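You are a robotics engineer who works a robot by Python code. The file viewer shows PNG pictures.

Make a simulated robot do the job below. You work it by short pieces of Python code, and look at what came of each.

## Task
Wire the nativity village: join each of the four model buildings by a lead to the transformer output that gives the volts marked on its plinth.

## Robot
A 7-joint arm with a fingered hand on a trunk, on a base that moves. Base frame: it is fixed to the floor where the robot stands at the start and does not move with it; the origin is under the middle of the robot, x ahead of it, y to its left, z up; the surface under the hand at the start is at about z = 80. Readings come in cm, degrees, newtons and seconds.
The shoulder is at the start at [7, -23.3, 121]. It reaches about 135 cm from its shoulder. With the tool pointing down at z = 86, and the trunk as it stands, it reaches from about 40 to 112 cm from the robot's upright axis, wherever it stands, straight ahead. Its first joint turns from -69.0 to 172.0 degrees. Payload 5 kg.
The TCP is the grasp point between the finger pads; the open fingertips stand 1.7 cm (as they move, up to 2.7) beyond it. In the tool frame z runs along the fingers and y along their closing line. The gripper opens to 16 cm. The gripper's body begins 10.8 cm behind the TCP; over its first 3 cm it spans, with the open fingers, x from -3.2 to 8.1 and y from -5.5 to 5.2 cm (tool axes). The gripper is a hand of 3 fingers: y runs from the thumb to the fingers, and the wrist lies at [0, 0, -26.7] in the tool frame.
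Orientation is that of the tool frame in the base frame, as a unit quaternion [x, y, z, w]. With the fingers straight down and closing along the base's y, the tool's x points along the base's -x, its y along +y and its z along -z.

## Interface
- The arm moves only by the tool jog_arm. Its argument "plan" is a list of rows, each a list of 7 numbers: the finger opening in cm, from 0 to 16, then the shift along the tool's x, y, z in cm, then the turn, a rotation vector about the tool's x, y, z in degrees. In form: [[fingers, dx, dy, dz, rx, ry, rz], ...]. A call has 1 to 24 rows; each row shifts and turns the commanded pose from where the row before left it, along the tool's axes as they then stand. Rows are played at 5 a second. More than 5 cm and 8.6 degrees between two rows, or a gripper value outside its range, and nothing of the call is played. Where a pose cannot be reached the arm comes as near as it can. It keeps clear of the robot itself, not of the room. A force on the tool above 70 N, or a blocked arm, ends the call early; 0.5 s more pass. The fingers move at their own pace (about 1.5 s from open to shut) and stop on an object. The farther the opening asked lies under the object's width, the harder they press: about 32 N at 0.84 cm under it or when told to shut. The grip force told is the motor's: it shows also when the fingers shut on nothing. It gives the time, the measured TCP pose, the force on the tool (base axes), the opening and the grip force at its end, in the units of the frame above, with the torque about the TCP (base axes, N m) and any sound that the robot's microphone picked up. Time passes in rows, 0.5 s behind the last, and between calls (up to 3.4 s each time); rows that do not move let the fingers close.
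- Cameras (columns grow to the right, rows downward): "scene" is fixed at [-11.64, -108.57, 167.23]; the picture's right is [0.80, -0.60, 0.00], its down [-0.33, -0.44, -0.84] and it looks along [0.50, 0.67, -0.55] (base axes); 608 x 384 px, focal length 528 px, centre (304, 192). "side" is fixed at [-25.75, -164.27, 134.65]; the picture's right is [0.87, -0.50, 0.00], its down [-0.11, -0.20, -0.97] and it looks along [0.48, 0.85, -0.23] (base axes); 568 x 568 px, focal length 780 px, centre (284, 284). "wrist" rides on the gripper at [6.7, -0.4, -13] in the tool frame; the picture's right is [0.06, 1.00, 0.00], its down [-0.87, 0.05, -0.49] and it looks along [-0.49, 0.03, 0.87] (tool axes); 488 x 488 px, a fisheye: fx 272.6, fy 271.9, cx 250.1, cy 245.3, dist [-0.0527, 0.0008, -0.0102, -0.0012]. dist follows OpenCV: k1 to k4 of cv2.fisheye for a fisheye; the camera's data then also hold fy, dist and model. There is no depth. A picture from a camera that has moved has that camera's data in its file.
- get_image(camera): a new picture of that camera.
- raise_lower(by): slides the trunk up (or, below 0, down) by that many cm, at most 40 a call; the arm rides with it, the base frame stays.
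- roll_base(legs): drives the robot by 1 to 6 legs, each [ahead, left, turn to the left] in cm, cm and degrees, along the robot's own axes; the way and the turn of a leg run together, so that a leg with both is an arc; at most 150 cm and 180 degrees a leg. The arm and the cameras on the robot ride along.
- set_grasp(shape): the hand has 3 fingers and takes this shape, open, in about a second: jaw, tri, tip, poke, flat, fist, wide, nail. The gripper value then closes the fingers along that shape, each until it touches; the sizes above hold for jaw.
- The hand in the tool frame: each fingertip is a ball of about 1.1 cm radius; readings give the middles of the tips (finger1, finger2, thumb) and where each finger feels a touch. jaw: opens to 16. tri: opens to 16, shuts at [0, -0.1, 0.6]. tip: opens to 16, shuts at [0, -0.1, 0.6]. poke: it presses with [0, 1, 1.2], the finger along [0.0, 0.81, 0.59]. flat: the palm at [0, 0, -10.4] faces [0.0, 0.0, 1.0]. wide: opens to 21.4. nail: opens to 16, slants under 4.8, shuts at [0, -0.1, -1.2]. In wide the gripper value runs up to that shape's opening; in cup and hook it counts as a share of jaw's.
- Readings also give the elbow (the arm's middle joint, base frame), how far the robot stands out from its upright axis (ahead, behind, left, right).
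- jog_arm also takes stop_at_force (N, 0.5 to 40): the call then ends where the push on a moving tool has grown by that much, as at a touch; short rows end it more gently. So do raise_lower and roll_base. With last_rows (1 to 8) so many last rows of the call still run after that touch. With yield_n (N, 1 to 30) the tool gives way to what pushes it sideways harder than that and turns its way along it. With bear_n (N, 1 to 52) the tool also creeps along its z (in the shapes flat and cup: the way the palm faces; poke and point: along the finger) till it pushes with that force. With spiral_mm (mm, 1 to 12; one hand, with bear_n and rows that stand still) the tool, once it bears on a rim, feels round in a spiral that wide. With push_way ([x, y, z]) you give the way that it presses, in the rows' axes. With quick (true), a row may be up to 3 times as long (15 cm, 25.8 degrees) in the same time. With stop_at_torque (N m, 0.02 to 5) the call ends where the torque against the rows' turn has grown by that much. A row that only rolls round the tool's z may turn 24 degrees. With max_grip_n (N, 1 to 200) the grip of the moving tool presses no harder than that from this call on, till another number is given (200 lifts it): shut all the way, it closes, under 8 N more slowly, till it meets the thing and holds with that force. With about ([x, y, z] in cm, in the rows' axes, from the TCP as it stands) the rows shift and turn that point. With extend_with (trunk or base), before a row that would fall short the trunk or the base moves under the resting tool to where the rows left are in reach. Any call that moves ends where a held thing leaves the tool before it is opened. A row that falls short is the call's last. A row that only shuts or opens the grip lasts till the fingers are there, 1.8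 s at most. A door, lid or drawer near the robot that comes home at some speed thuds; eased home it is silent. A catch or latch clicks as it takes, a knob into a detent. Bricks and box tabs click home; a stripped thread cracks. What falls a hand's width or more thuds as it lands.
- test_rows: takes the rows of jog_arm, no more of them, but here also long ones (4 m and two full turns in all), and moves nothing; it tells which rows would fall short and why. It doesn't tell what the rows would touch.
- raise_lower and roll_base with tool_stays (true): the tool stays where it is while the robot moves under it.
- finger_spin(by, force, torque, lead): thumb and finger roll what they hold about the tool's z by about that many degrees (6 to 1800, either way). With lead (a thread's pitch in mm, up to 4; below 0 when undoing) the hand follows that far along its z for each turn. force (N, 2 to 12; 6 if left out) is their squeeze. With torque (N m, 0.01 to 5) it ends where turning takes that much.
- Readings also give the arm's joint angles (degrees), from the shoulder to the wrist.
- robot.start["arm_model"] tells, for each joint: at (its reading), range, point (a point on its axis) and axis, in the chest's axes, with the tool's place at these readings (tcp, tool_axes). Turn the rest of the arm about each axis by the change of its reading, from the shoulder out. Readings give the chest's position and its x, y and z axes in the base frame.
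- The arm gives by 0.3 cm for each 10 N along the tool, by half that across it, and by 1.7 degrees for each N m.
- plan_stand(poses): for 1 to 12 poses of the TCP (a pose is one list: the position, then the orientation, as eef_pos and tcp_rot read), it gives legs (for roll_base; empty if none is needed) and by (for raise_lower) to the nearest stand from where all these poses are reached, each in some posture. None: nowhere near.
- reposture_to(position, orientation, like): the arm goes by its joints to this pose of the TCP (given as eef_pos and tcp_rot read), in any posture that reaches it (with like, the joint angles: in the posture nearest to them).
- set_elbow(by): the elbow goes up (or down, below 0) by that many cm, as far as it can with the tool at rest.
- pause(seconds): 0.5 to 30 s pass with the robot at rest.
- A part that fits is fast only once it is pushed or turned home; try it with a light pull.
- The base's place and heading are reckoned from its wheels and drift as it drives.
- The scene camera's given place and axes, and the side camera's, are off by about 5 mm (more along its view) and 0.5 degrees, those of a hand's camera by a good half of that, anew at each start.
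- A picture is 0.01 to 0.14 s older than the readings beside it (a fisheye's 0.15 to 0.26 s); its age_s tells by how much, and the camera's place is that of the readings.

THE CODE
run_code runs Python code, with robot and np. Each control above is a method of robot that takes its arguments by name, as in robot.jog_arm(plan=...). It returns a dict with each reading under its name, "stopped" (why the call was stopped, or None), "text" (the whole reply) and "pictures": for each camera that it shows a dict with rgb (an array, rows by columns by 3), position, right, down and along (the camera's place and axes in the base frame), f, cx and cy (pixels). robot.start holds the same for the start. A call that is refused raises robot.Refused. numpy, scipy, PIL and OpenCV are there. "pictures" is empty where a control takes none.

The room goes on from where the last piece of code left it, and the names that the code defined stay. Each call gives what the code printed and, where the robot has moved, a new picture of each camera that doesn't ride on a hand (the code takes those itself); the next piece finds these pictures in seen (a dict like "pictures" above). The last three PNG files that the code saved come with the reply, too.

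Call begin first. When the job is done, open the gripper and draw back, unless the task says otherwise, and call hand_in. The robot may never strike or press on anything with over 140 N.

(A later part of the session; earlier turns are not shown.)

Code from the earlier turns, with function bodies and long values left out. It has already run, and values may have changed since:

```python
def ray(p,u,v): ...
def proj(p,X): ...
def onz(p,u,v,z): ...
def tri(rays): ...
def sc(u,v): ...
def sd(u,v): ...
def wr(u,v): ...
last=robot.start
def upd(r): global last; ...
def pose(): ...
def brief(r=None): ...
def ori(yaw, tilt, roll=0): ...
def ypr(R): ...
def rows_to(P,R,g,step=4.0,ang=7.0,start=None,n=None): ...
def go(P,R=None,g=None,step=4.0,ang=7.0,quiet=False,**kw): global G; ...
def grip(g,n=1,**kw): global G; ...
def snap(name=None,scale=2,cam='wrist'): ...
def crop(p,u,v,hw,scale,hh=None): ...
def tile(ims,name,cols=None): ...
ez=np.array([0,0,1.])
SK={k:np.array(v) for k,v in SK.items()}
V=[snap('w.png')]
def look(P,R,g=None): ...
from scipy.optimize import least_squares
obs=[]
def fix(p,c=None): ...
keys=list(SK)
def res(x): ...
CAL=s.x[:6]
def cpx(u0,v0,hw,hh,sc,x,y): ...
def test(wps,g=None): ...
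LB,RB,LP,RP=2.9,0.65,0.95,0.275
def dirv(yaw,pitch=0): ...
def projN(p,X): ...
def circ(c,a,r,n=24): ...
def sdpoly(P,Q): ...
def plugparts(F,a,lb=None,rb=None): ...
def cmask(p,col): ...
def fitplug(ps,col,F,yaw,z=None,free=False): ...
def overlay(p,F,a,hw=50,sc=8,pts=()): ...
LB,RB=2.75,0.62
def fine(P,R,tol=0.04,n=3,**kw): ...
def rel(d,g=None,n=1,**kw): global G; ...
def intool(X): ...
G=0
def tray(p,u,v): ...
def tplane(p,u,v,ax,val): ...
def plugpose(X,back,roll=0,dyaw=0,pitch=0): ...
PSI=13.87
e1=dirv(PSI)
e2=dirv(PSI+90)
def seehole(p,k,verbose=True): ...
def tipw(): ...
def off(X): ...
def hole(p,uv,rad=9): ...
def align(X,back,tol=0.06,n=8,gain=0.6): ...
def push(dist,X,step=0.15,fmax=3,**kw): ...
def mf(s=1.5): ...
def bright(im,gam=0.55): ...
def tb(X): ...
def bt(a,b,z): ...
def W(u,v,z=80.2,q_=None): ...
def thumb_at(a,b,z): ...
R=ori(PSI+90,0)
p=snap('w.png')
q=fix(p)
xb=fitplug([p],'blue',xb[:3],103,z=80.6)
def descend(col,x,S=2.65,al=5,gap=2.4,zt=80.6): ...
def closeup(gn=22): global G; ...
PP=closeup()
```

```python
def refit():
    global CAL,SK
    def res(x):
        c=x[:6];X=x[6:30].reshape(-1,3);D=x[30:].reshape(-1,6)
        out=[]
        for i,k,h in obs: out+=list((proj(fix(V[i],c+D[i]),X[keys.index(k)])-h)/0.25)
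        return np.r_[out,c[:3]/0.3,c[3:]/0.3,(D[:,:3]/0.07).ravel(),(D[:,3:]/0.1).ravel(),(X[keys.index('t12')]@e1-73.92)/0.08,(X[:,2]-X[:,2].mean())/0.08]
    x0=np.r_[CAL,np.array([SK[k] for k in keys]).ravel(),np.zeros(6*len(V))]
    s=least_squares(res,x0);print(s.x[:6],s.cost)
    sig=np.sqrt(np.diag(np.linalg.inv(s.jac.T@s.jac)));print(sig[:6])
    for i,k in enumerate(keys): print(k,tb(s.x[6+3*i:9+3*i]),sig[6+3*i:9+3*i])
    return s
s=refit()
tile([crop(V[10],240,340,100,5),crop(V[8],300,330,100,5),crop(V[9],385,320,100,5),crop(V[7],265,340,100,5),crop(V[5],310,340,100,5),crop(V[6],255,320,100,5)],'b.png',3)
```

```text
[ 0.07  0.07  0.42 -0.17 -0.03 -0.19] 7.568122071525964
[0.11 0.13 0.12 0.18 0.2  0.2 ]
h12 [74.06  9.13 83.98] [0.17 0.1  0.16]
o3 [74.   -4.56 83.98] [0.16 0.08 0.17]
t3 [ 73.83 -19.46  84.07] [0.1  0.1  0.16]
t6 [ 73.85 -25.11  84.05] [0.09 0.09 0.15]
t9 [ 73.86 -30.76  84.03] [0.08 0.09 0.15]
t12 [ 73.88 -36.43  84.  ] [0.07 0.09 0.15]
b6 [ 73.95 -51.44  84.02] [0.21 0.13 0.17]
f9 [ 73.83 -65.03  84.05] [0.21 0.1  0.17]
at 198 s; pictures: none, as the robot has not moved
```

View /workdir/runs/start0/b.png

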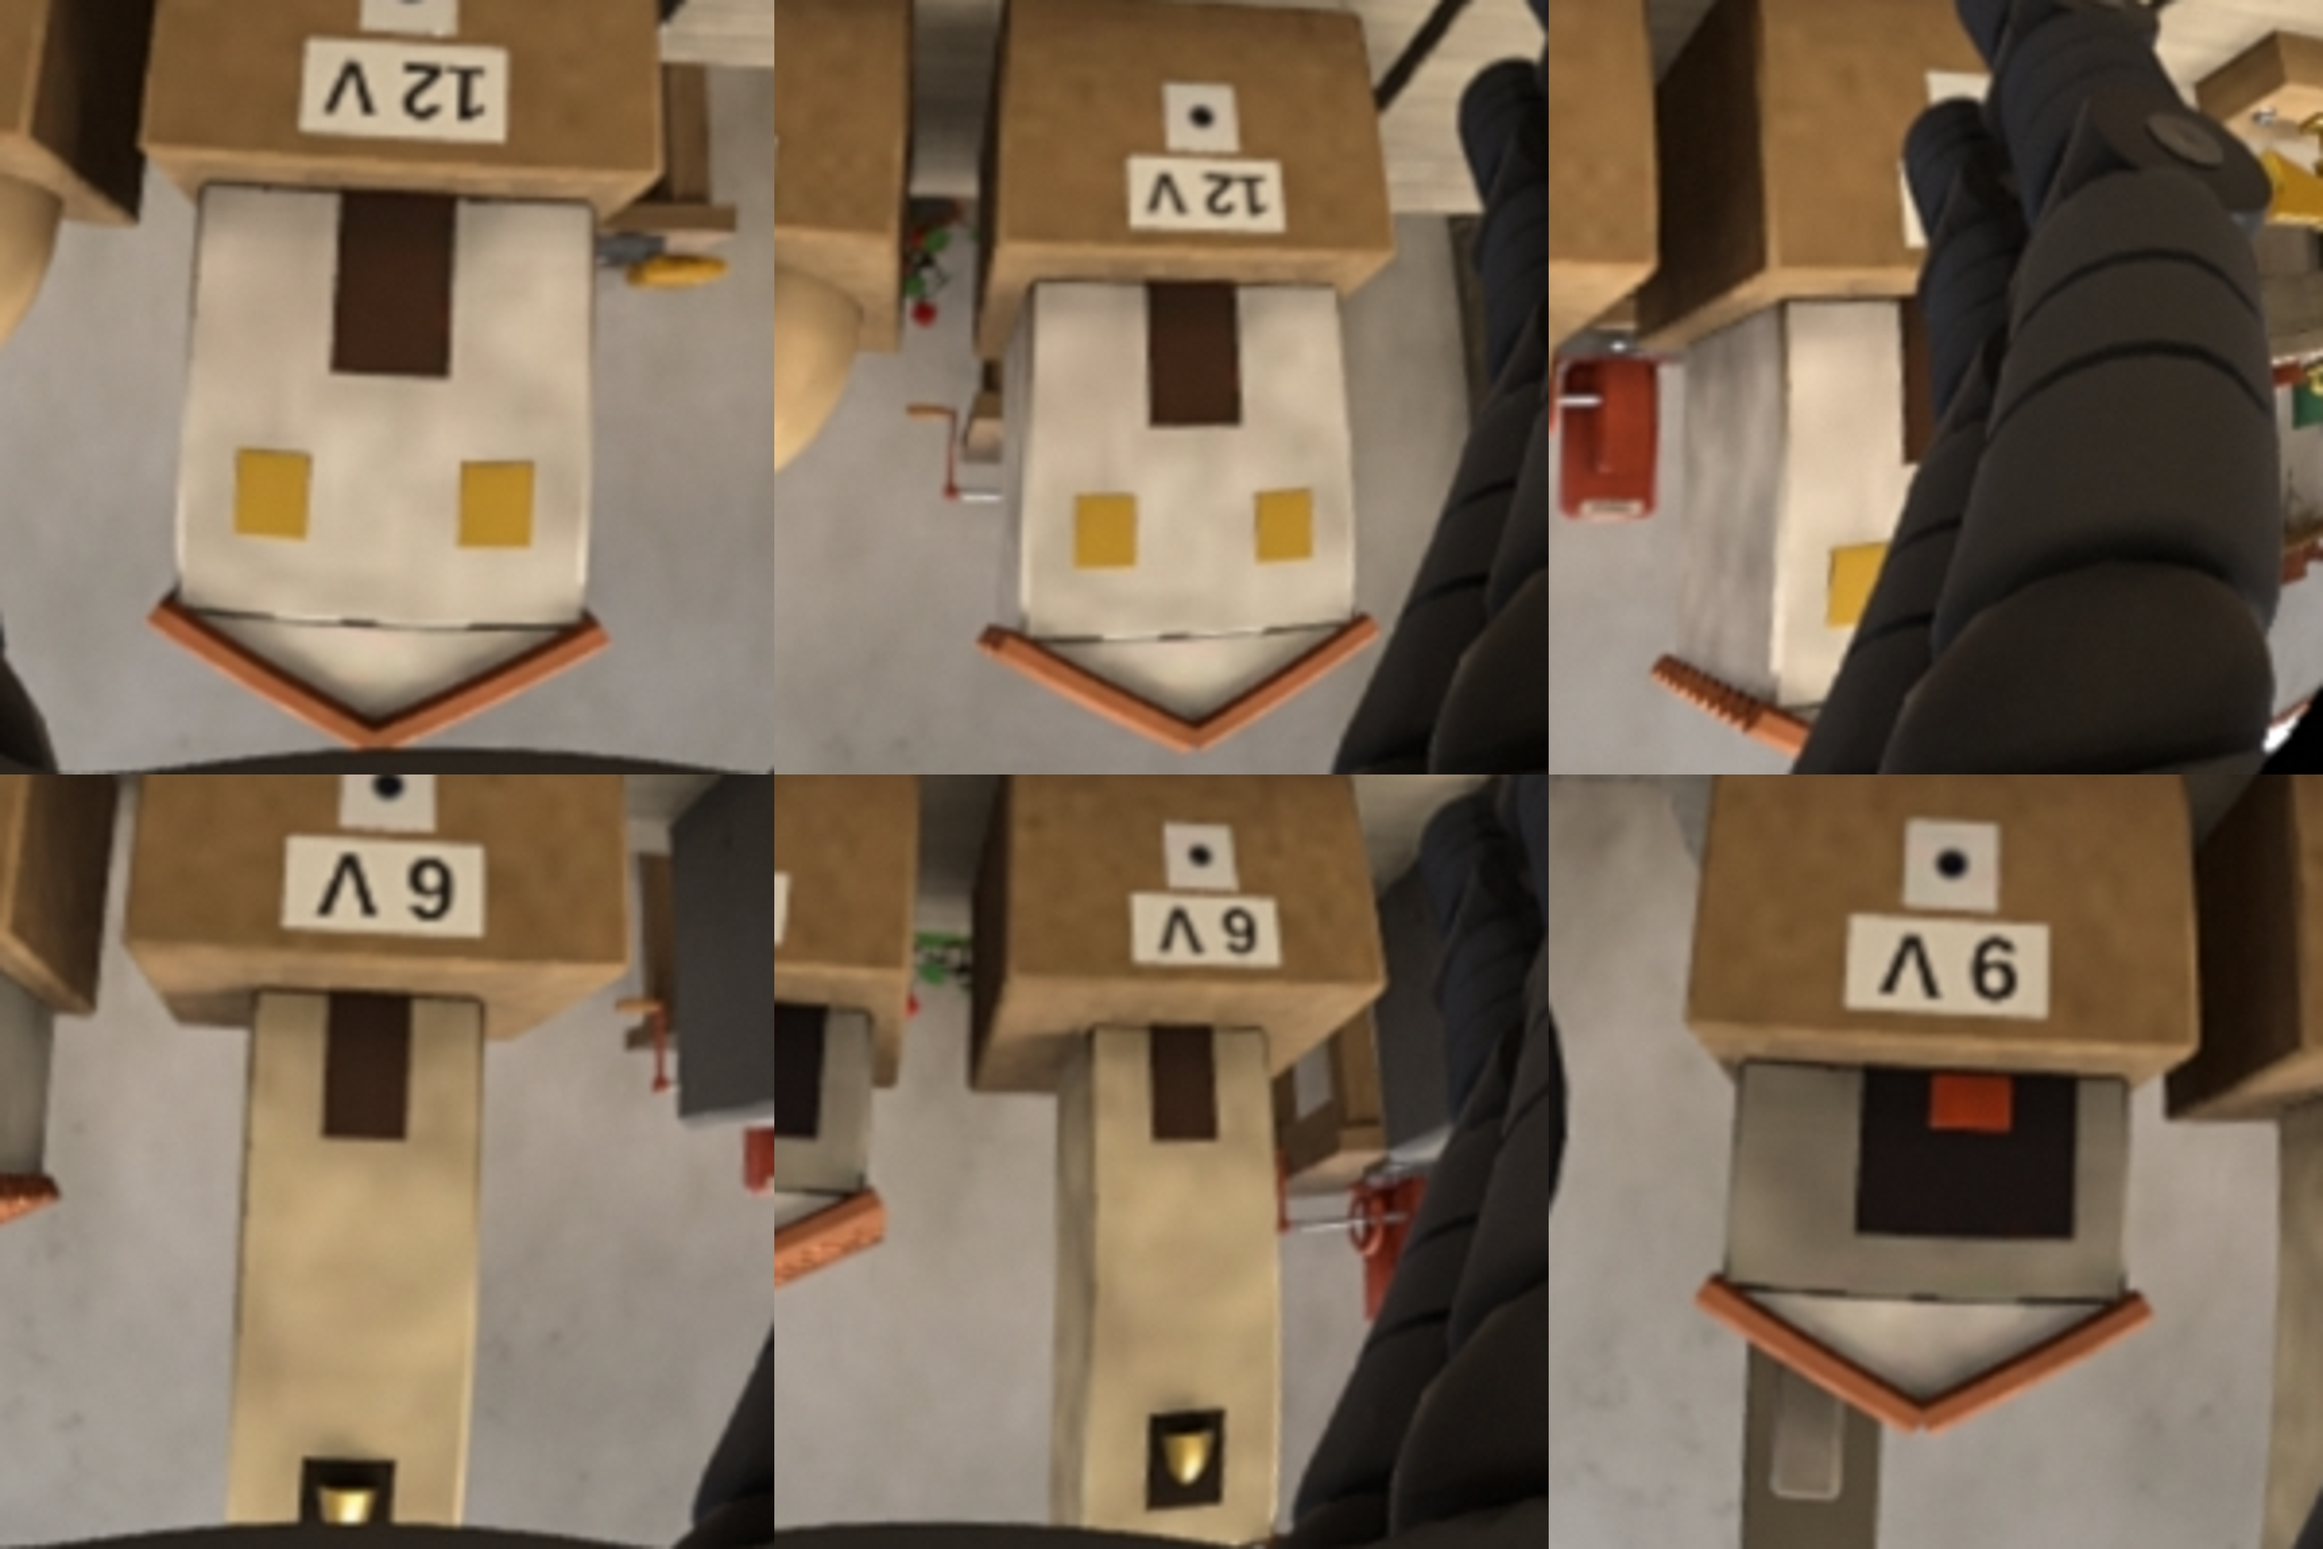

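```python
CAL=s.x[:6]
for i,k in enumerate(keys): SK[k]=s.x[6+3*i:9+3*i].copy()
cen={0:(10,240,340),1:(8,300,330),2:(9,385,320),3:(7,265,340),4:(5,310,340),5:(6,255,320)}
def rr_(x,y):
    t=int(x//784)+3*int(y//784);i,u,v=cen[t]
    return ray(fix(V[i]),u-100+(x%784)/3.92-.5,v-100+(y%784)/3.92-.5)
def pl(r,ax,val):
    o,d=r;n=[e1,e2,ez][ax];return tb(o+d*(val-o@n)/(d@n))
for nm,pts_ in [('house plinth top',[(143,150),(1015,242),(1787,268)]),('house wall base',[(205,188),(1045,287),(1808,305)]),('house eave',[(150,625),(1003,655),(1768,738)]),('house apex',[(380,757),(1208,762)]),
 ('tower plinth',[(634,975),(1401,998)]),('tower wall base',[(490,1012),(1281,1040)]),('tower window',[(400,1480),(1240,1428)])]:
    X_,e_=tri([rr_(*q_) for q_ in pts_]);print(nm,tb(X_),e_)
t_=pl(rr_(1965,1051),0,73.9);print(t_,pl(rr_(1960,1082),2,t_[2]),pl(rr_(1945,1445),0,75.8))
# in-hand fit from picked outline points
def fithand(p,barrel,rear,pin,zprior=-0.6,x0=(-2.55,-0.3,-0.7,6,2),zs=0.1):
    P0,Rr=p['tcp'];q=fix(p)
    def model(x):
        al,pt=np.radians(x[3:5]);a=np.array([-np.cos(al)*np.cos(pt),-np.sin(al)*np.cos(pt),-np.sin(pt)])
        return x[:3],a
    def f(x):
        Ft,at=model(x);F=P0+Rr.apply(Ft);a=Rr.apply(at);pr=plugparts(F,a)
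        o=list(sdpoly(projN(q,pr[0]),np.array(barrel))/0.4)+list(sdpoly(projN(q,pr[2]),np.array(pin))/0.4)
        o+=list(sdpoly(projN(q,circ(F-a*LB,a,RB)),np.array(rear))/0.4)
        o.append(((Ft-at*2.0)[2]-zprior)/zs)
        return o
    s=least_squares(f,x0,diff_step=1e-4);Ft,at=model(s.x)
    print('F',Ft,'al,pitch',s.x[3:],'tip',Ft+at*LP,'rms',np.sqrt(np.mean(s.fun**2))*0.4)
    return Ft,at,s.x
c_=lambda L,dx=0:[cpx(248,255,32,52,10,x_-dx,y_) for x_,y_ in L]
fithand(PP[0],c_([(124,770),(135,700),(150,835),(230,868),(310,855),(350,820),(468,400),(450,480)]),c_([(270,375),(340,393),(410,395)]),c_([(178,895),(258,900),(215,938)]),zprior=-0.8)
Ft,at,xx=fithand(PP[2],c_([(1392,780),(1405,720),(1415,845),(1480,880),(1540,885),(1600,865),(1620,830),(1735,400),(1725,460)],1280),c_([(1570,385),(1640,405),(1700,407)],1280),c_([(1432,915),(1525,915),(1475,965)],1280))
```

```text
house plinth top [74.29  3.61 87.78] [0.11 0.1  0.07]
house wall base [76.    4.69 88.28] [0.02 0.07 0.05]
house eave [75.83  3.93 98.43] [0.13 0.19 0.12]
house apex [ 76.33   9.18 101.48] [0.01 0.01]
tower plinth [ 74.46 -45.87  87.76] [0.03 0.03]
tower wall base [ 77.24 -48.67  88.13] [0.04 0.04]
tower window [ 76.99 -50.4   99.79] [0.02 0.02]
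[ 73.9  -65.09  87.97] [ 77.7  -64.95  87.97] [ 75.8  -65.03  96.58]
F [-2.63 -0.49 -1.04] al,pitch [8.65 1.71] tip [-3.57 -0.63 -1.06] rms 0.6417535830954427
F [-2.61 -0.35 -0.94] al,pitch [9.88 6.99] tip [-3.54 -0.51 -1.06] rms 0.3468566989499726
at 198 s; pictures: none, as the robot has not moved
```

```python
TIP=np.array([-3.62,-0.5,-0.9]);AL=9
P,R=plugpose(SK['h12'],5)
go(P+ez*2,R,step=1.5,ang=5)
P,R=plugpose(SK['h12'],2)
go(P,R,step=1)
upd(robot.pause(seconds=.5));print(last['touch'],last['finger_gap'],last['grasp_force'])
p=snap('w.png');bright(crop(p,243,275,42,10,58),.65).save('a.png')
X=seehole(p,'h12');print(off(X))
```

```text
t 201.6 pos [61.33, 24.35, 85.12] ypr [22.96 -0.    0.  ] F [0.1, 0.2, -0.8] gap 0.33 gf 16.2 stop None
t 202.8 pos [64.21, 25.16, 82.96] ypr [22.49  0.16  0.2 ] F [-0.7, -0.2, -0.2] gap 0.33 gf 16.9 stop None
[[1.05, 0.35, -0.5], [-1.22, 0.43, -0.7], [-0.44, -0.62, -0.56]] 0.33 16.4
hole px [228.01 320.71] pred [228.3  319.52] on face de2,dz -0.011438395421480991 0.10606209567123415
[-2.05 -0.05 -0.2 ]
at 203 s; pictures: scene, side, w.png, a.png
```

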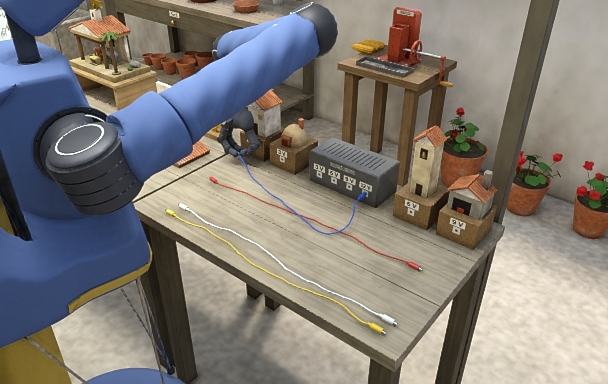

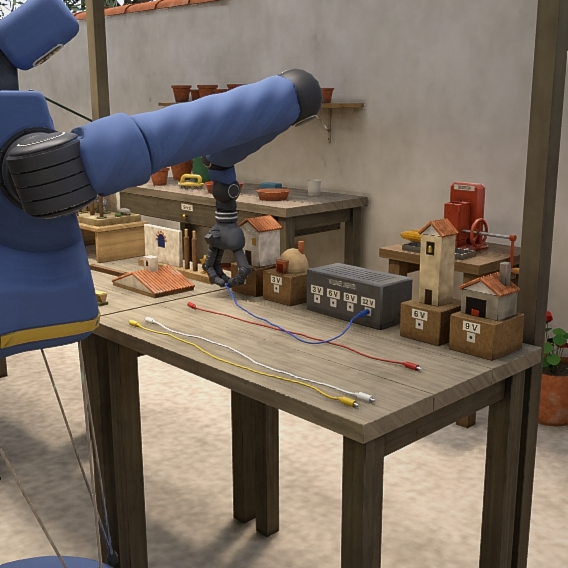

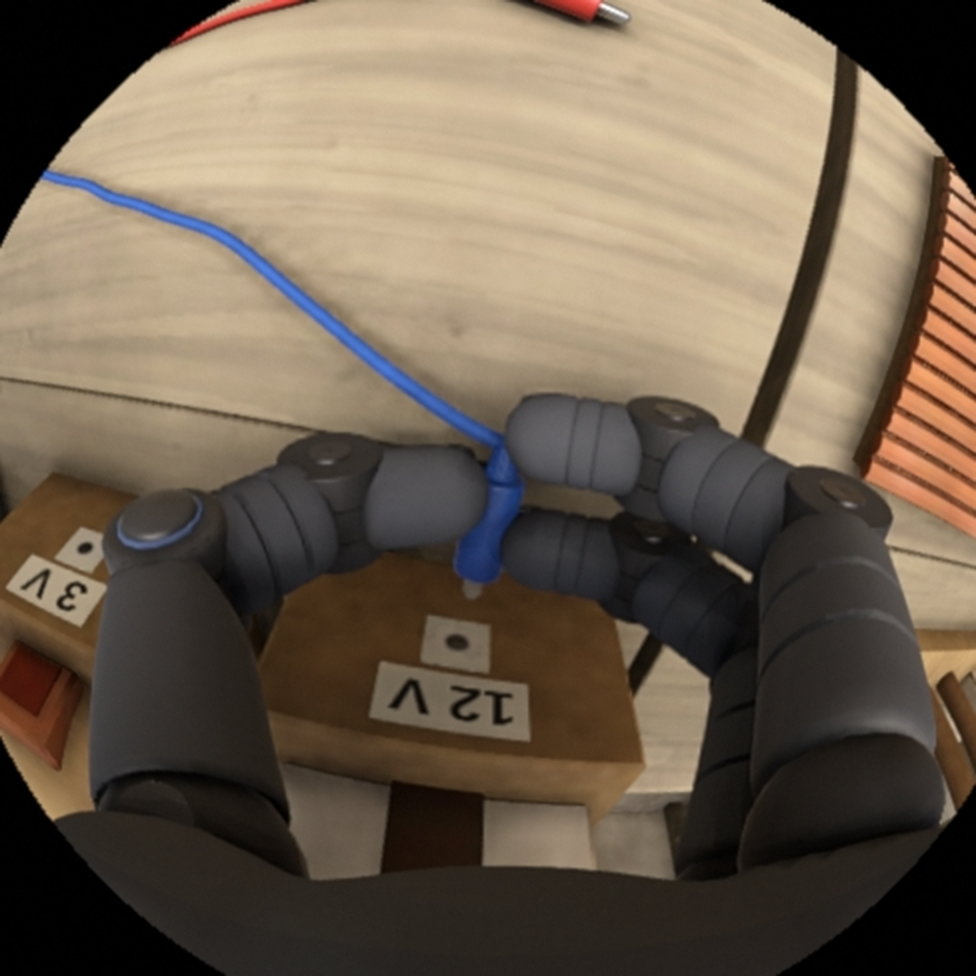

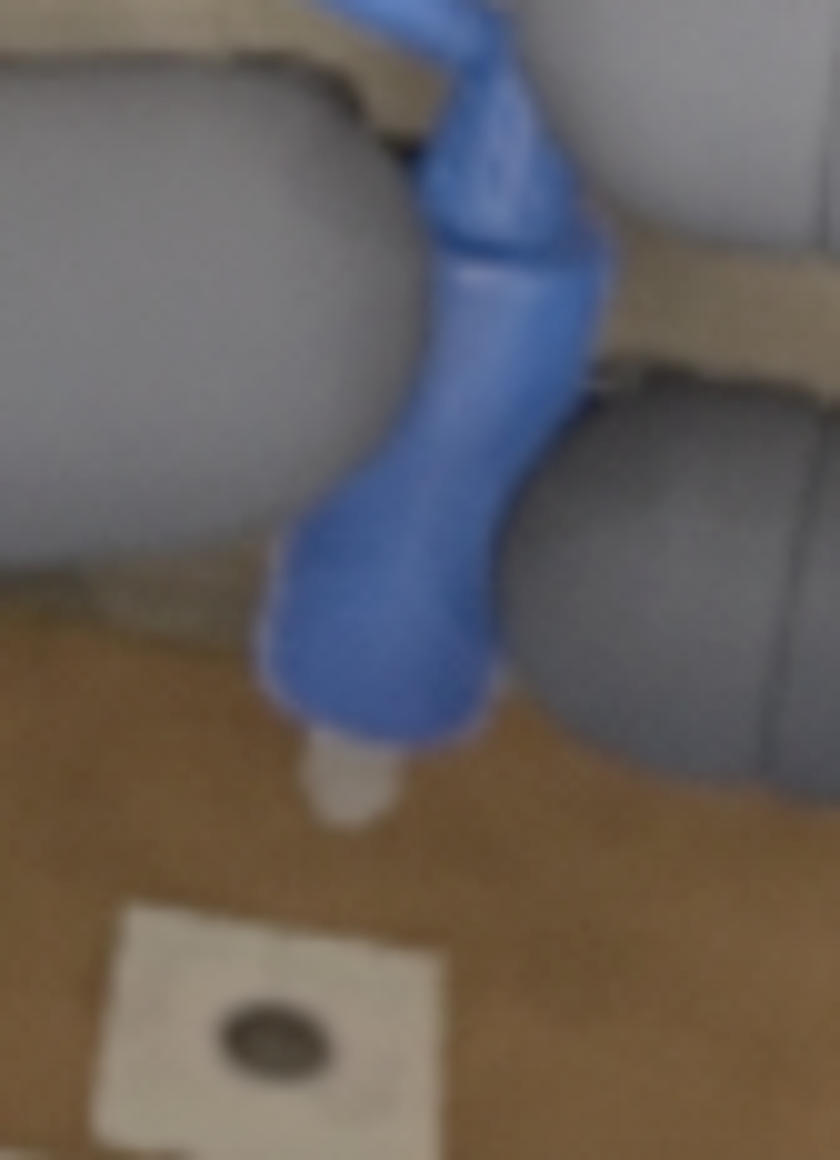

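```python
RB=0.64
c2=lambda L:[cpx(243,275,42,58,10,x_,y_) for x_,y_ in L]
Ft,at,xx=fithand(p,c2([(263,640),(275,570),(285,705),(350,738),(410,746),(465,730),(492,690),(610,270),(598,350)]),c2([(450,245),(510,260),(570,262)]),c2([(303,770),(400,780),(345,830)]),zprior=-0.55,zs=0.03)
TIP=Ft+at*LP;AL=xx[3]
def valign(k,back,tol=0.07,n=6,dz=0,gain=0.7):
    for i in range(n):
        upd(robot.pause(seconds=.5));p=snap();X=seehole(p,k,False)
        if X is None: return None,p
        d=off(X)+[back,0,-dz];print('  vis off',off(X))
        if abs(d[1])<tol and abs(d[2])<tol and abs(d[0])<0.25: break
        if i<n-1: rel(-(e1*d[0]+e2*d[1]+ez*d[2])*(gain if np.linalg.norm(d)<0.5 else 0.9))
    return X,p
P,R=plugpose(SK['h12'],1.2);go(P,R)
X,p=valign('h12',0.8)
im1=bright(crop(p,240,285,32,12),.65)
r=push(1.1,X,step=0.12,fmax=2.5);print(mf(.6))
p=snap();tile([im1,bright(crop(p,240,285,32,12),.65)],'a.png')
```

```text
F [-2.95 -0.26 -0.91] al,pitch [10.72 10.04] tip [-3.87 -0.44 -1.08] rms 0.4191038409835932
t 204.0 pos [64.78, 25.19, 83.06] ypr [24.49 -0.25 -0.06] F [0.4, -0.2, 0.6] gap 0.33 gf 16.7 stop None
  vis off [-1.24  0.11  0.03]
  vis off [-0.82  0.29  0.25]
  vis off [-0.9  -0.06  0.01]
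off [ 0.07 -0.19 -0.04] F(e1,e2,z) [-1.07  0.26  0.  ] gap 0.2 touch [[0.98, 0.24, -0.51], [-1.27, 0.37, -0.73], [-0.41, -0.55, -0.65]] stopped in row 9: the force on the tool changed by as much as was asked; the commanded pose now lies on the row's line, as far along as the tool got []
[-1.13 -0.15 -0.23]
at 209 s; pictures: scene, side, a.png
```

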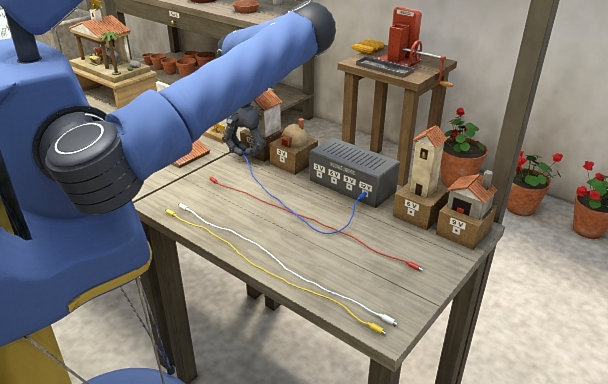

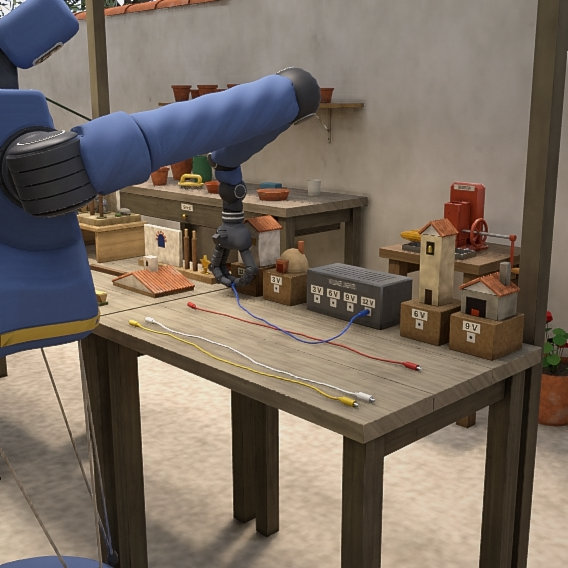

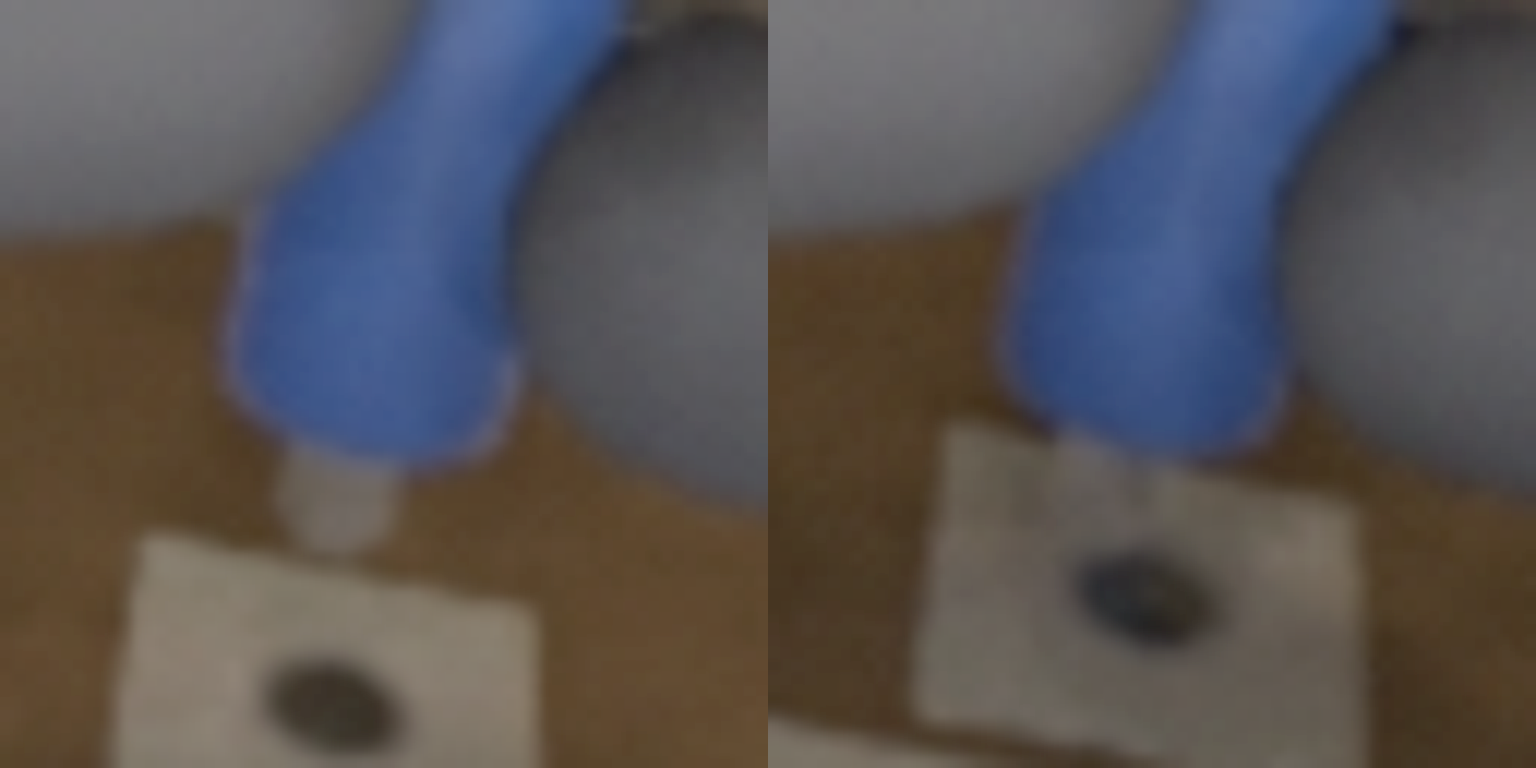

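```python
def tip_from_contact(p,k,uv):
    o,d=ray(fix(p),*uv);Xc=o+d*((SK[k]-o)@e1)/(d@e1);P0,Rr=p['tcp']
    return Rr.inv().apply(Xc-P0)
Xh=seehole(p,'h12')
T=tip_from_contact(p,'h12',cpx(240,285,32,32,12,1105-768,540));print(T,TIP)
TIP=T;print(off(Xh))
rel(-e1*0.5)
X,p=valign('h12',0.6,dz=-0.03)
im1=bright(crop(p,240,285,32,12),.65)
r=push(1.0,X,step=0.12,fmax=2.5);print(mf(.6))
p=snap();tile([im1,bright(crop(p,240,285,32,12),.65)],'a.png')
```

```text
hole px [239.12 302.6 ] pred [239.94 303.31] on face de2,dz -0.04855233894477491 -0.04706169514881253
[-3.79 -0.51 -0.73] [-3.87 -0.44 -1.08]
[-0.   -0.22 -0.38]
  vis off [-0.48 -0.4  -0.27]
  vis off [-0.48  0.19 -0.18]
  vis off [-0.64 -0.08 -0.06]
  vis off [-0.67 -0.09 -0.18]
  vis off [-0.56  0.07 -0.06]
off [0.07 0.08 0.08] F(e1,e2,z) [ 1.05 -1.6  -0.1 ] gap 0.18 touch [[1.0, 0.21, -0.39], [-1.32, 0.27, -0.68], [-0.37, -0.77, -0.51]] stopped in row 8: the force on the tool changed by as much as was asked; the commanded pose now lies on the row's line, as far along as the tool got []
[ 0.52 -1.62 -0.05]
at 217 s; pictures: scene, side, a.png
```

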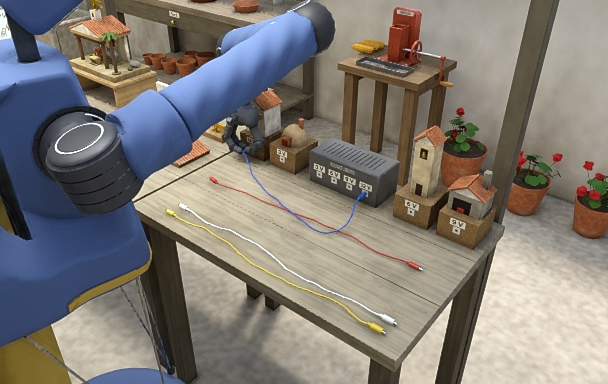

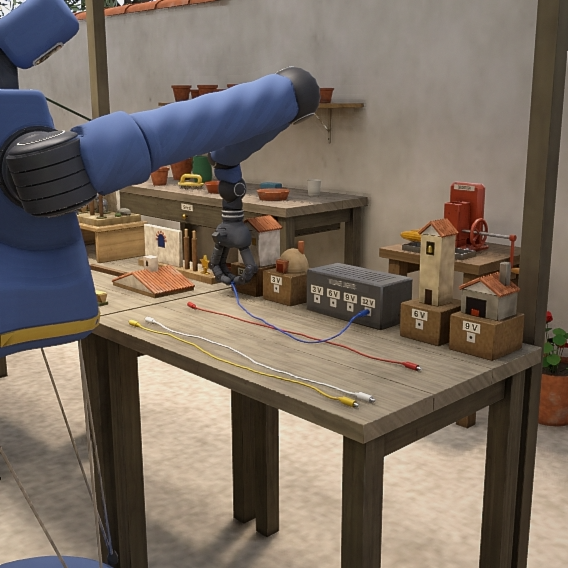

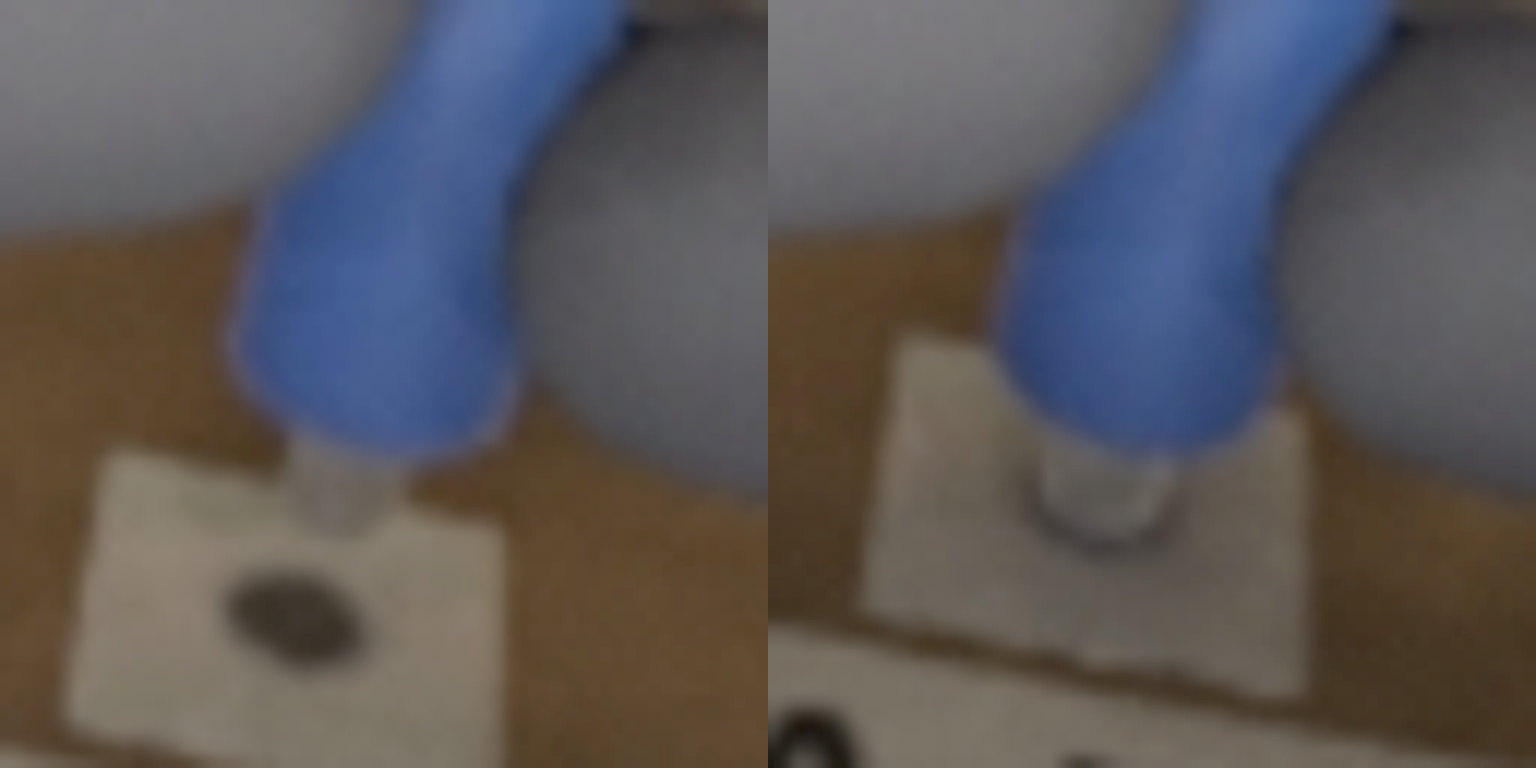

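```python
def heard(r): return [l for l in r['text'].split('\n') if 'heard' in l]
def insert(X,nmax=12,lift=0.2,fmax=24,step=0.18):
    ims=[];f=mf(.5);snapd=False
    for i in range(nmax):
        lat=np.clip(f[1]*0.035,-.08,.08);ver=np.clip(f[2]*0.025,-.06,.06)+(lift/2 if i in(1,2) else 0)
        r=rel(e1*step+e2*lat+ez*ver,n=2,stop_at_force=12);h=heard(r)
        f=mf(.5);h+=heard(last)
        print(i,'off',off(X),'F',f,'gf',last['grasp_force'],'gap',last['finger_gap'],'tq',last['wrist_torque'],'t2',last.get('touch',[0,0])[1],h,r['stopped'] or '')
        p=snap();ims.append(bright(crop(p,243,270,36,5,44),.6))
        if h: snapd=True;break
        if f[0]<-fmax or r['stopped']: break
    tile(ims,'a.png',min(len(ims),5));return snapd
grip(0,3,max_grip_n=25)
ok=insert(X,nmax=6)
```

```text
0 off [0.14 0.08 0.11] F [-3.43 -0.98  0.22] gf 24.8 gap 0.17 tq [0.02, -0.04, -0.03] t2 [-1.17, 0.41, -0.78] [] 
1 off [0.25 0.02 0.13] F [-5.39 -0.88 -1.16] gf 25.2 gap 0.17 tq [0.01, 0.02, -0.05] t2 [-1.3, 0.41, -0.59] [] 
2 off [ 0.39 -0.01  0.06] F [-6.9  -0.96 -1.58] gf 24.5 gap 0.17 tq [0.01, 0.03, -0.02] t2 [-1.23, 0.32, -0.58] [] 
3 off [ 0.44 -0.04  0.11] F [-10.56  -0.86  -1.53] gf 25.0 gap 0.15 tq [0.0, -0.04, -0.03] t2 [-1.32, 0.36, -0.76] [] 
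4 off [0.65 0.04 0.02] F [-10.2    0.54  -0.93] gf 25.0 gap 0.15 tq [0.0, -0.09, 0.03] t2 [-1.2, 0.33, -0.66] [] 
5 off [0.95 0.04 0.05] F [-10.21  -0.26   0.3 ] gf 25.0 gap 0.15 tq [0.04, -0.12, -0.01] t2 [-1.28, 0.47, -0.71] ['heard: snap']
at 225 s; pictures: scene, side, a.png
```

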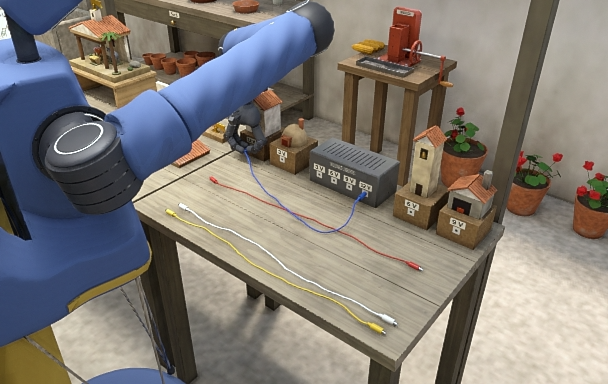

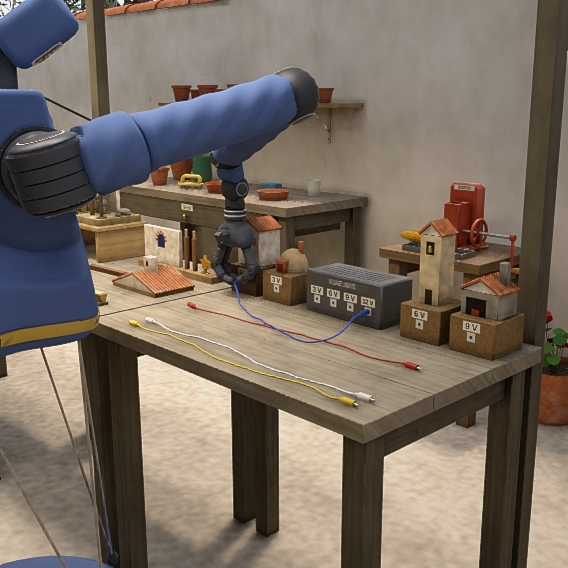

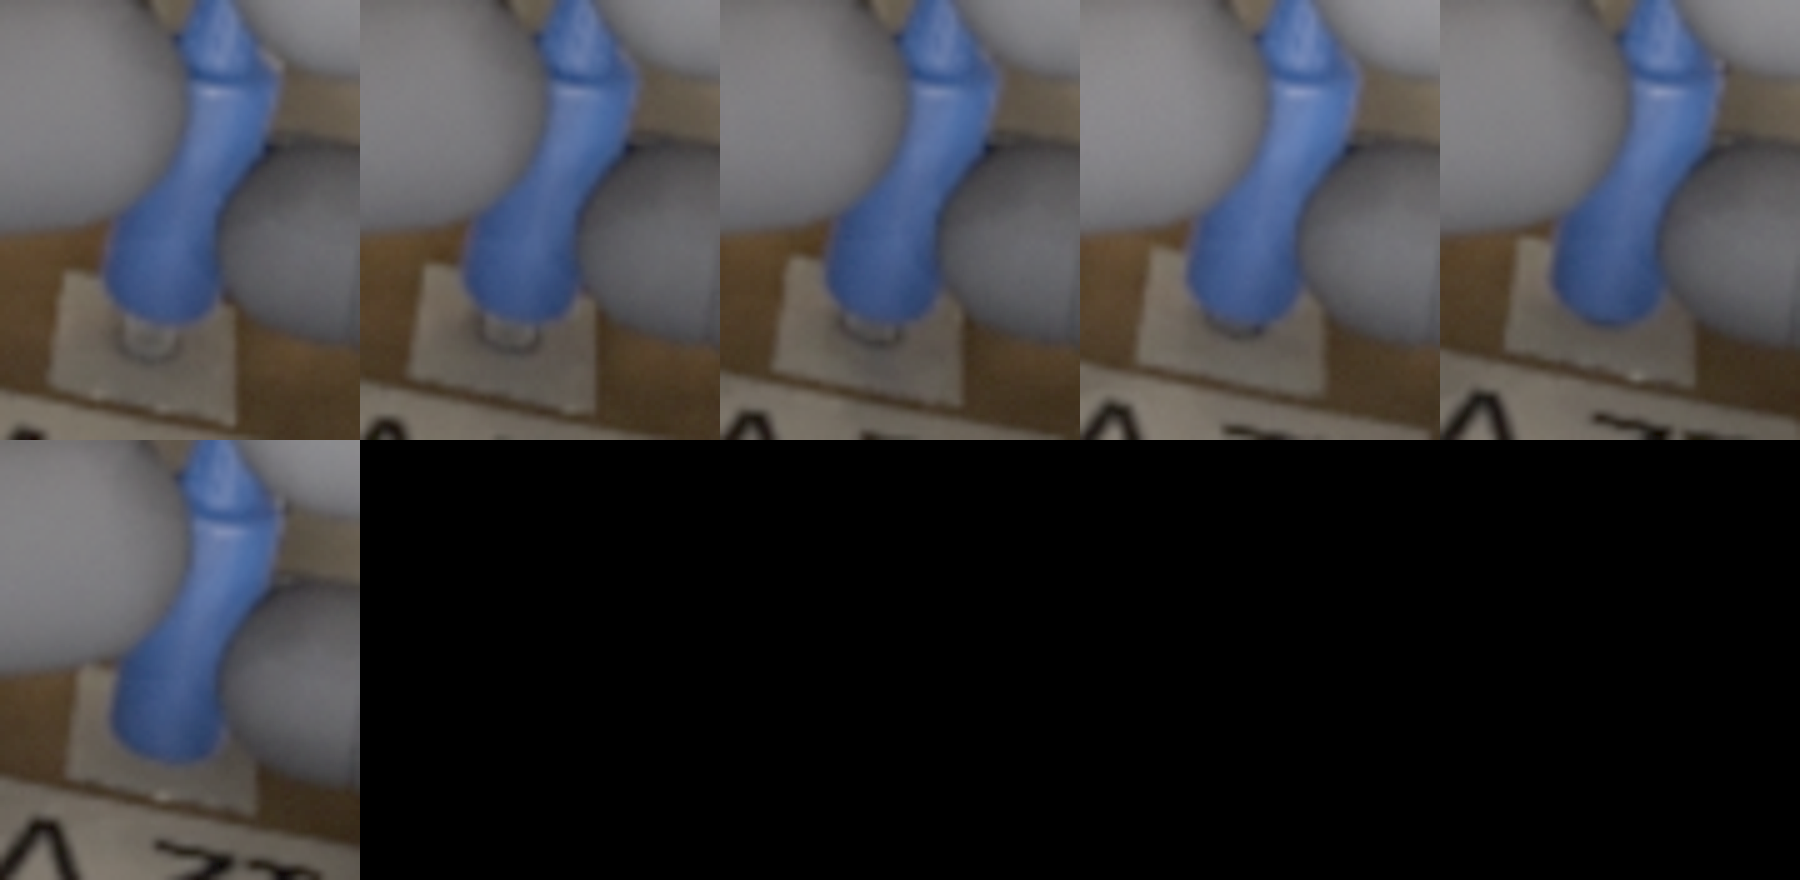

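```python
def release(X,extra=0.12,gap=2.0):
    if extra:
        r=rel(e1*extra,stop_at_force=6);f=mf(.5);print('seat',f,off(X),heard(r))
    for i in range(12):
        r=rel(-e1*0.12);f=mf(.5);print(f,off(X),heard(r))
        if f[0]>1.5: break
    rel(e1*0.07)
    r=grip(gap,3);print(r['finger_gap'],r.get('touch'),heard(r))
    r=rel(ez*1.6-e1*0.8,n=4,stop_at_force=4);brief()
    if r['stopped']: return
    r=rel(ez*2.5-e1*1.5,n=3,stop_at_force=4);brief()
    upd(robot.pause(seconds=.5))
    p=snap('w.png');return p
p=release(X)
```

```text
seat [-12.18  -1.34  -0.74] [0.93 0.02 0.14] []
[-11.7   -1.71  -0.94] [0.93 0.02 0.14] []
[-8.79 -0.91 -1.23] [0.93 0.01 0.15] []
[-4.27 -0.25  0.89] [0.92 0.   0.15] []
[ 2.06  1.   -1.51] [ 0.9  -0.02  0.19] []
1.87 None []
t 233.4 pos [66.28, 25.41, 85.0] ypr [24.6  -0.11  0.02] F [-0.6, -0.6, 0.3] gap 1.93 gf 0.0 stop None
t 234.9 pos [64.92, 25.04, 87.33] ypr [24.6  -0.11  0.02] F [0.7, -0.7, 0.0] gap 1.93 gf 0.1 stop None
at 235 s; pictures: scene, side, w.png
```

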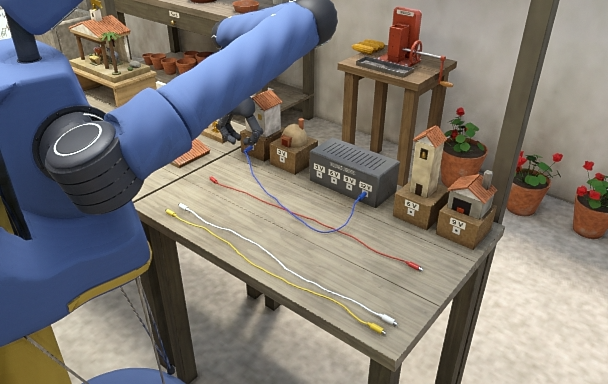

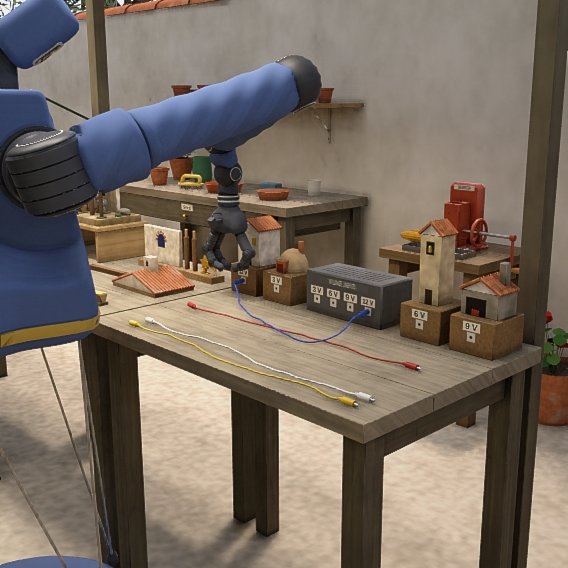

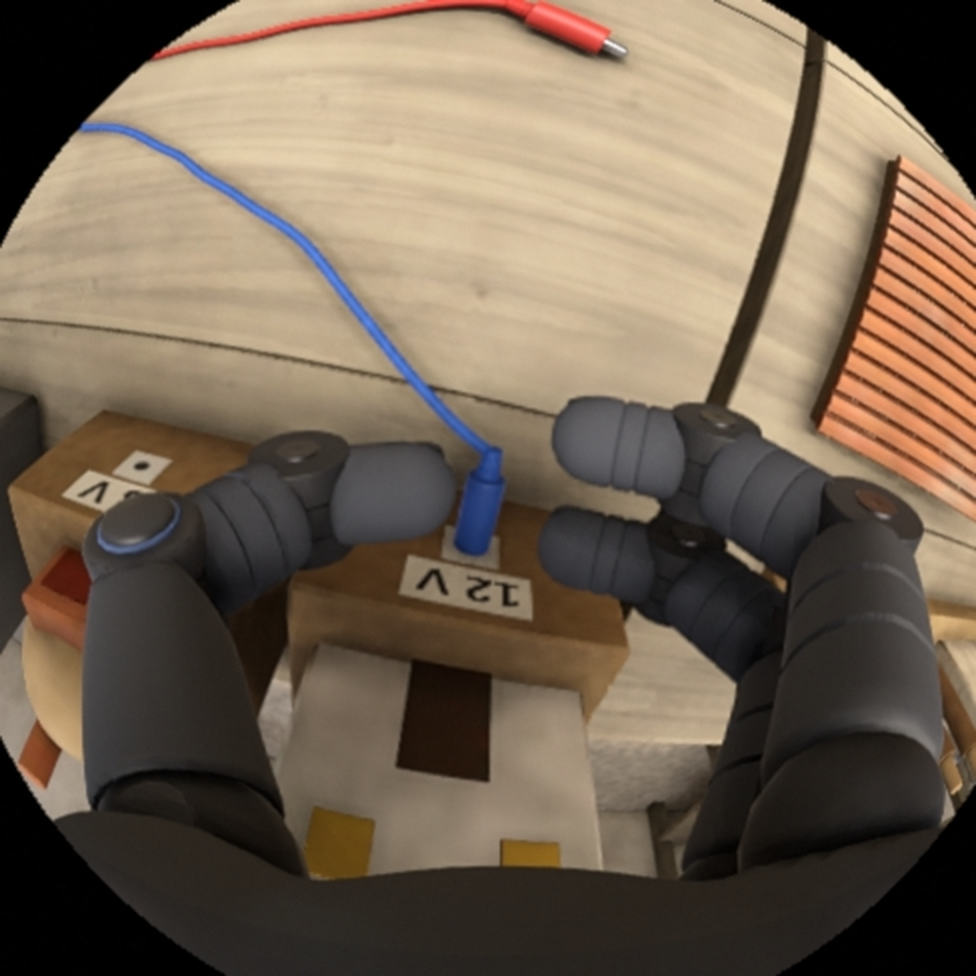

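```python
q=fix(p);Fr=W(605,40,80.6,q);Br=W(530,12,80.6,q);yw=np.degrees(np.arctan2(*(Fr-Br)[1::-1]));print(Fr,yw)
go(pose()[0]-e1*4+ez*3,g=3.5)
R=ori(yw+5,0);P=Fr-dirv(yw)*2.6;P[2]=86
go(P+ez*3,R);go(P,R);upd(robot.pause(seconds=.7))
p=snap('w.png');x=fitplug([p],'red',Fr,yw,z=80.6);print(x,last['joint angles'])
```

```text
[50.84 21.91 80.6 ] 95.25034088807084
t 236.2 pos [60.73, 24.11, 90.6] ypr [24.6 -0.   0. ] F [-0.3, -1.4, 0.6] gap 3.16 gf 0.0 stop None
t 238.9 pos [51.22, 19.38, 88.8] ypr [100.46  -0.4    0.12] F [-0.9, 0.0, -0.7] gap 3.13 gf 0.1 stop None
t 239.5 pos [51.1, 19.46, 85.94] ypr [100.55  -0.09  -0.07] F [-0.1, 0.4, 0.7] gap 3.13 gf 0.2 stop None
[51.01 21.84 80.6  91.29  2.76  0.66] [113.3, -2.0, -110.9, 116.9, -60.7, 11.0, 17.1]
at 240 s; pictures: scene, side, w.png
```

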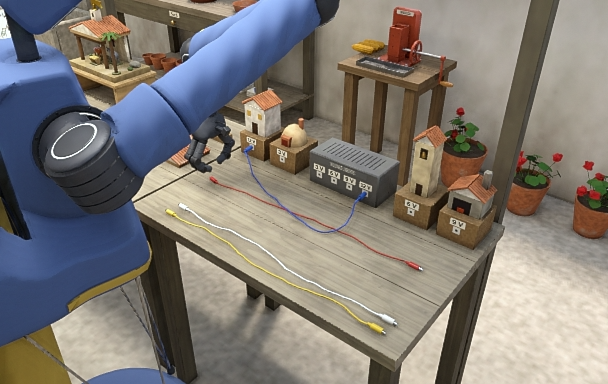

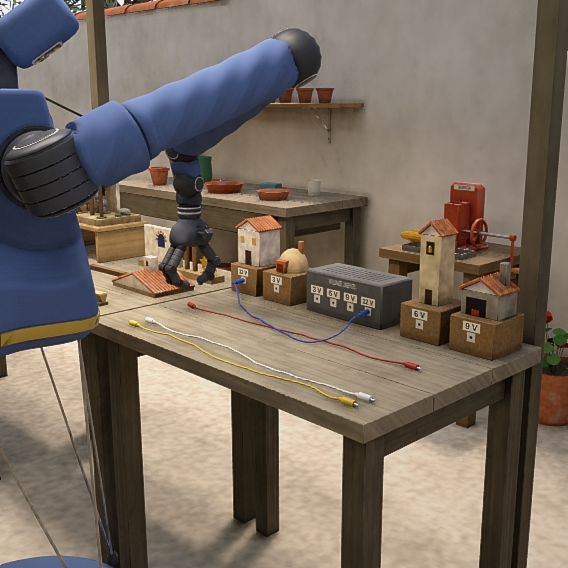

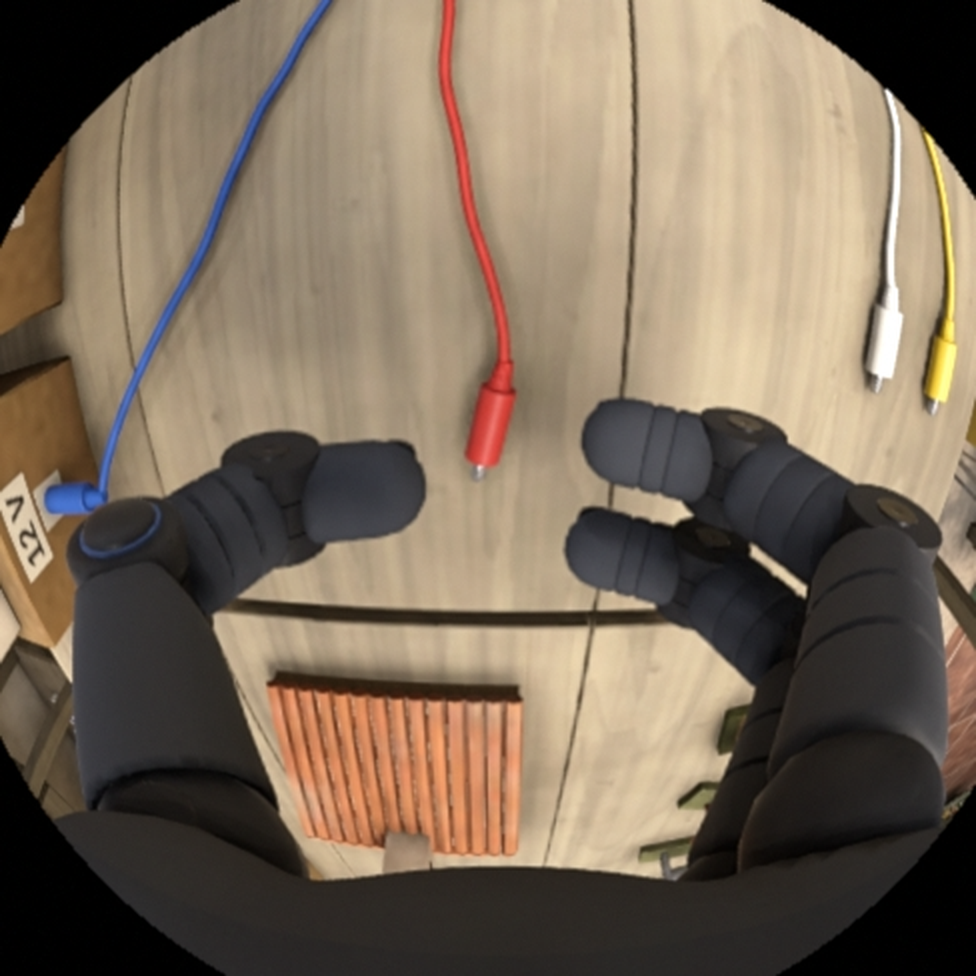

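```python
x=descend('red',x,S=2.6)
```

```text
t 241.0 pos [51.02, 18.9, 82.57] ypr [96.16  0.33  0.14] F [-1.3, 0.3, -0.5] gap 2.43 gf 0.2 stop None
t 242.2 pos [51.23, 19.3, 80.87] ypr [95.68  0.15 -0.17] F [0.2, 0.8, 0.3] gap 2.23 gf 0.0 stop None
t 244.2 pos [51.15, 19.2, 79.9] ypr [95.68  0.15 -0.17] F [-0.2, 0.0, -0.2] gap 2.36 gf 0.1 stop stopped in row 7: the force on the tool changed by as much as was asked; the commanded pose now lies on the row's line, as far along as the tool got
None
fit [51.02 22.   80.62 91.2   2.76  0.67] tool [-2.79 -0.16 -0.71] al 4.642287918041603 corr [-0.08  0.19  0.  ]
fit [51.17 21.9  80.63 91.22  2.76  0.67] tool [-2.47 -0.41 -0.71] al 4.6161966058155315 corr [ 0.21 -0.1   0.  ]
fit [51.18 21.98 80.56 91.14  2.76  0.67] tool [-2.61 -0.06 -0.71] al 4.531954958488896 corr [-0.14 -0.    0.  ]
at 247 s; pictures: scene, side, a.png
```

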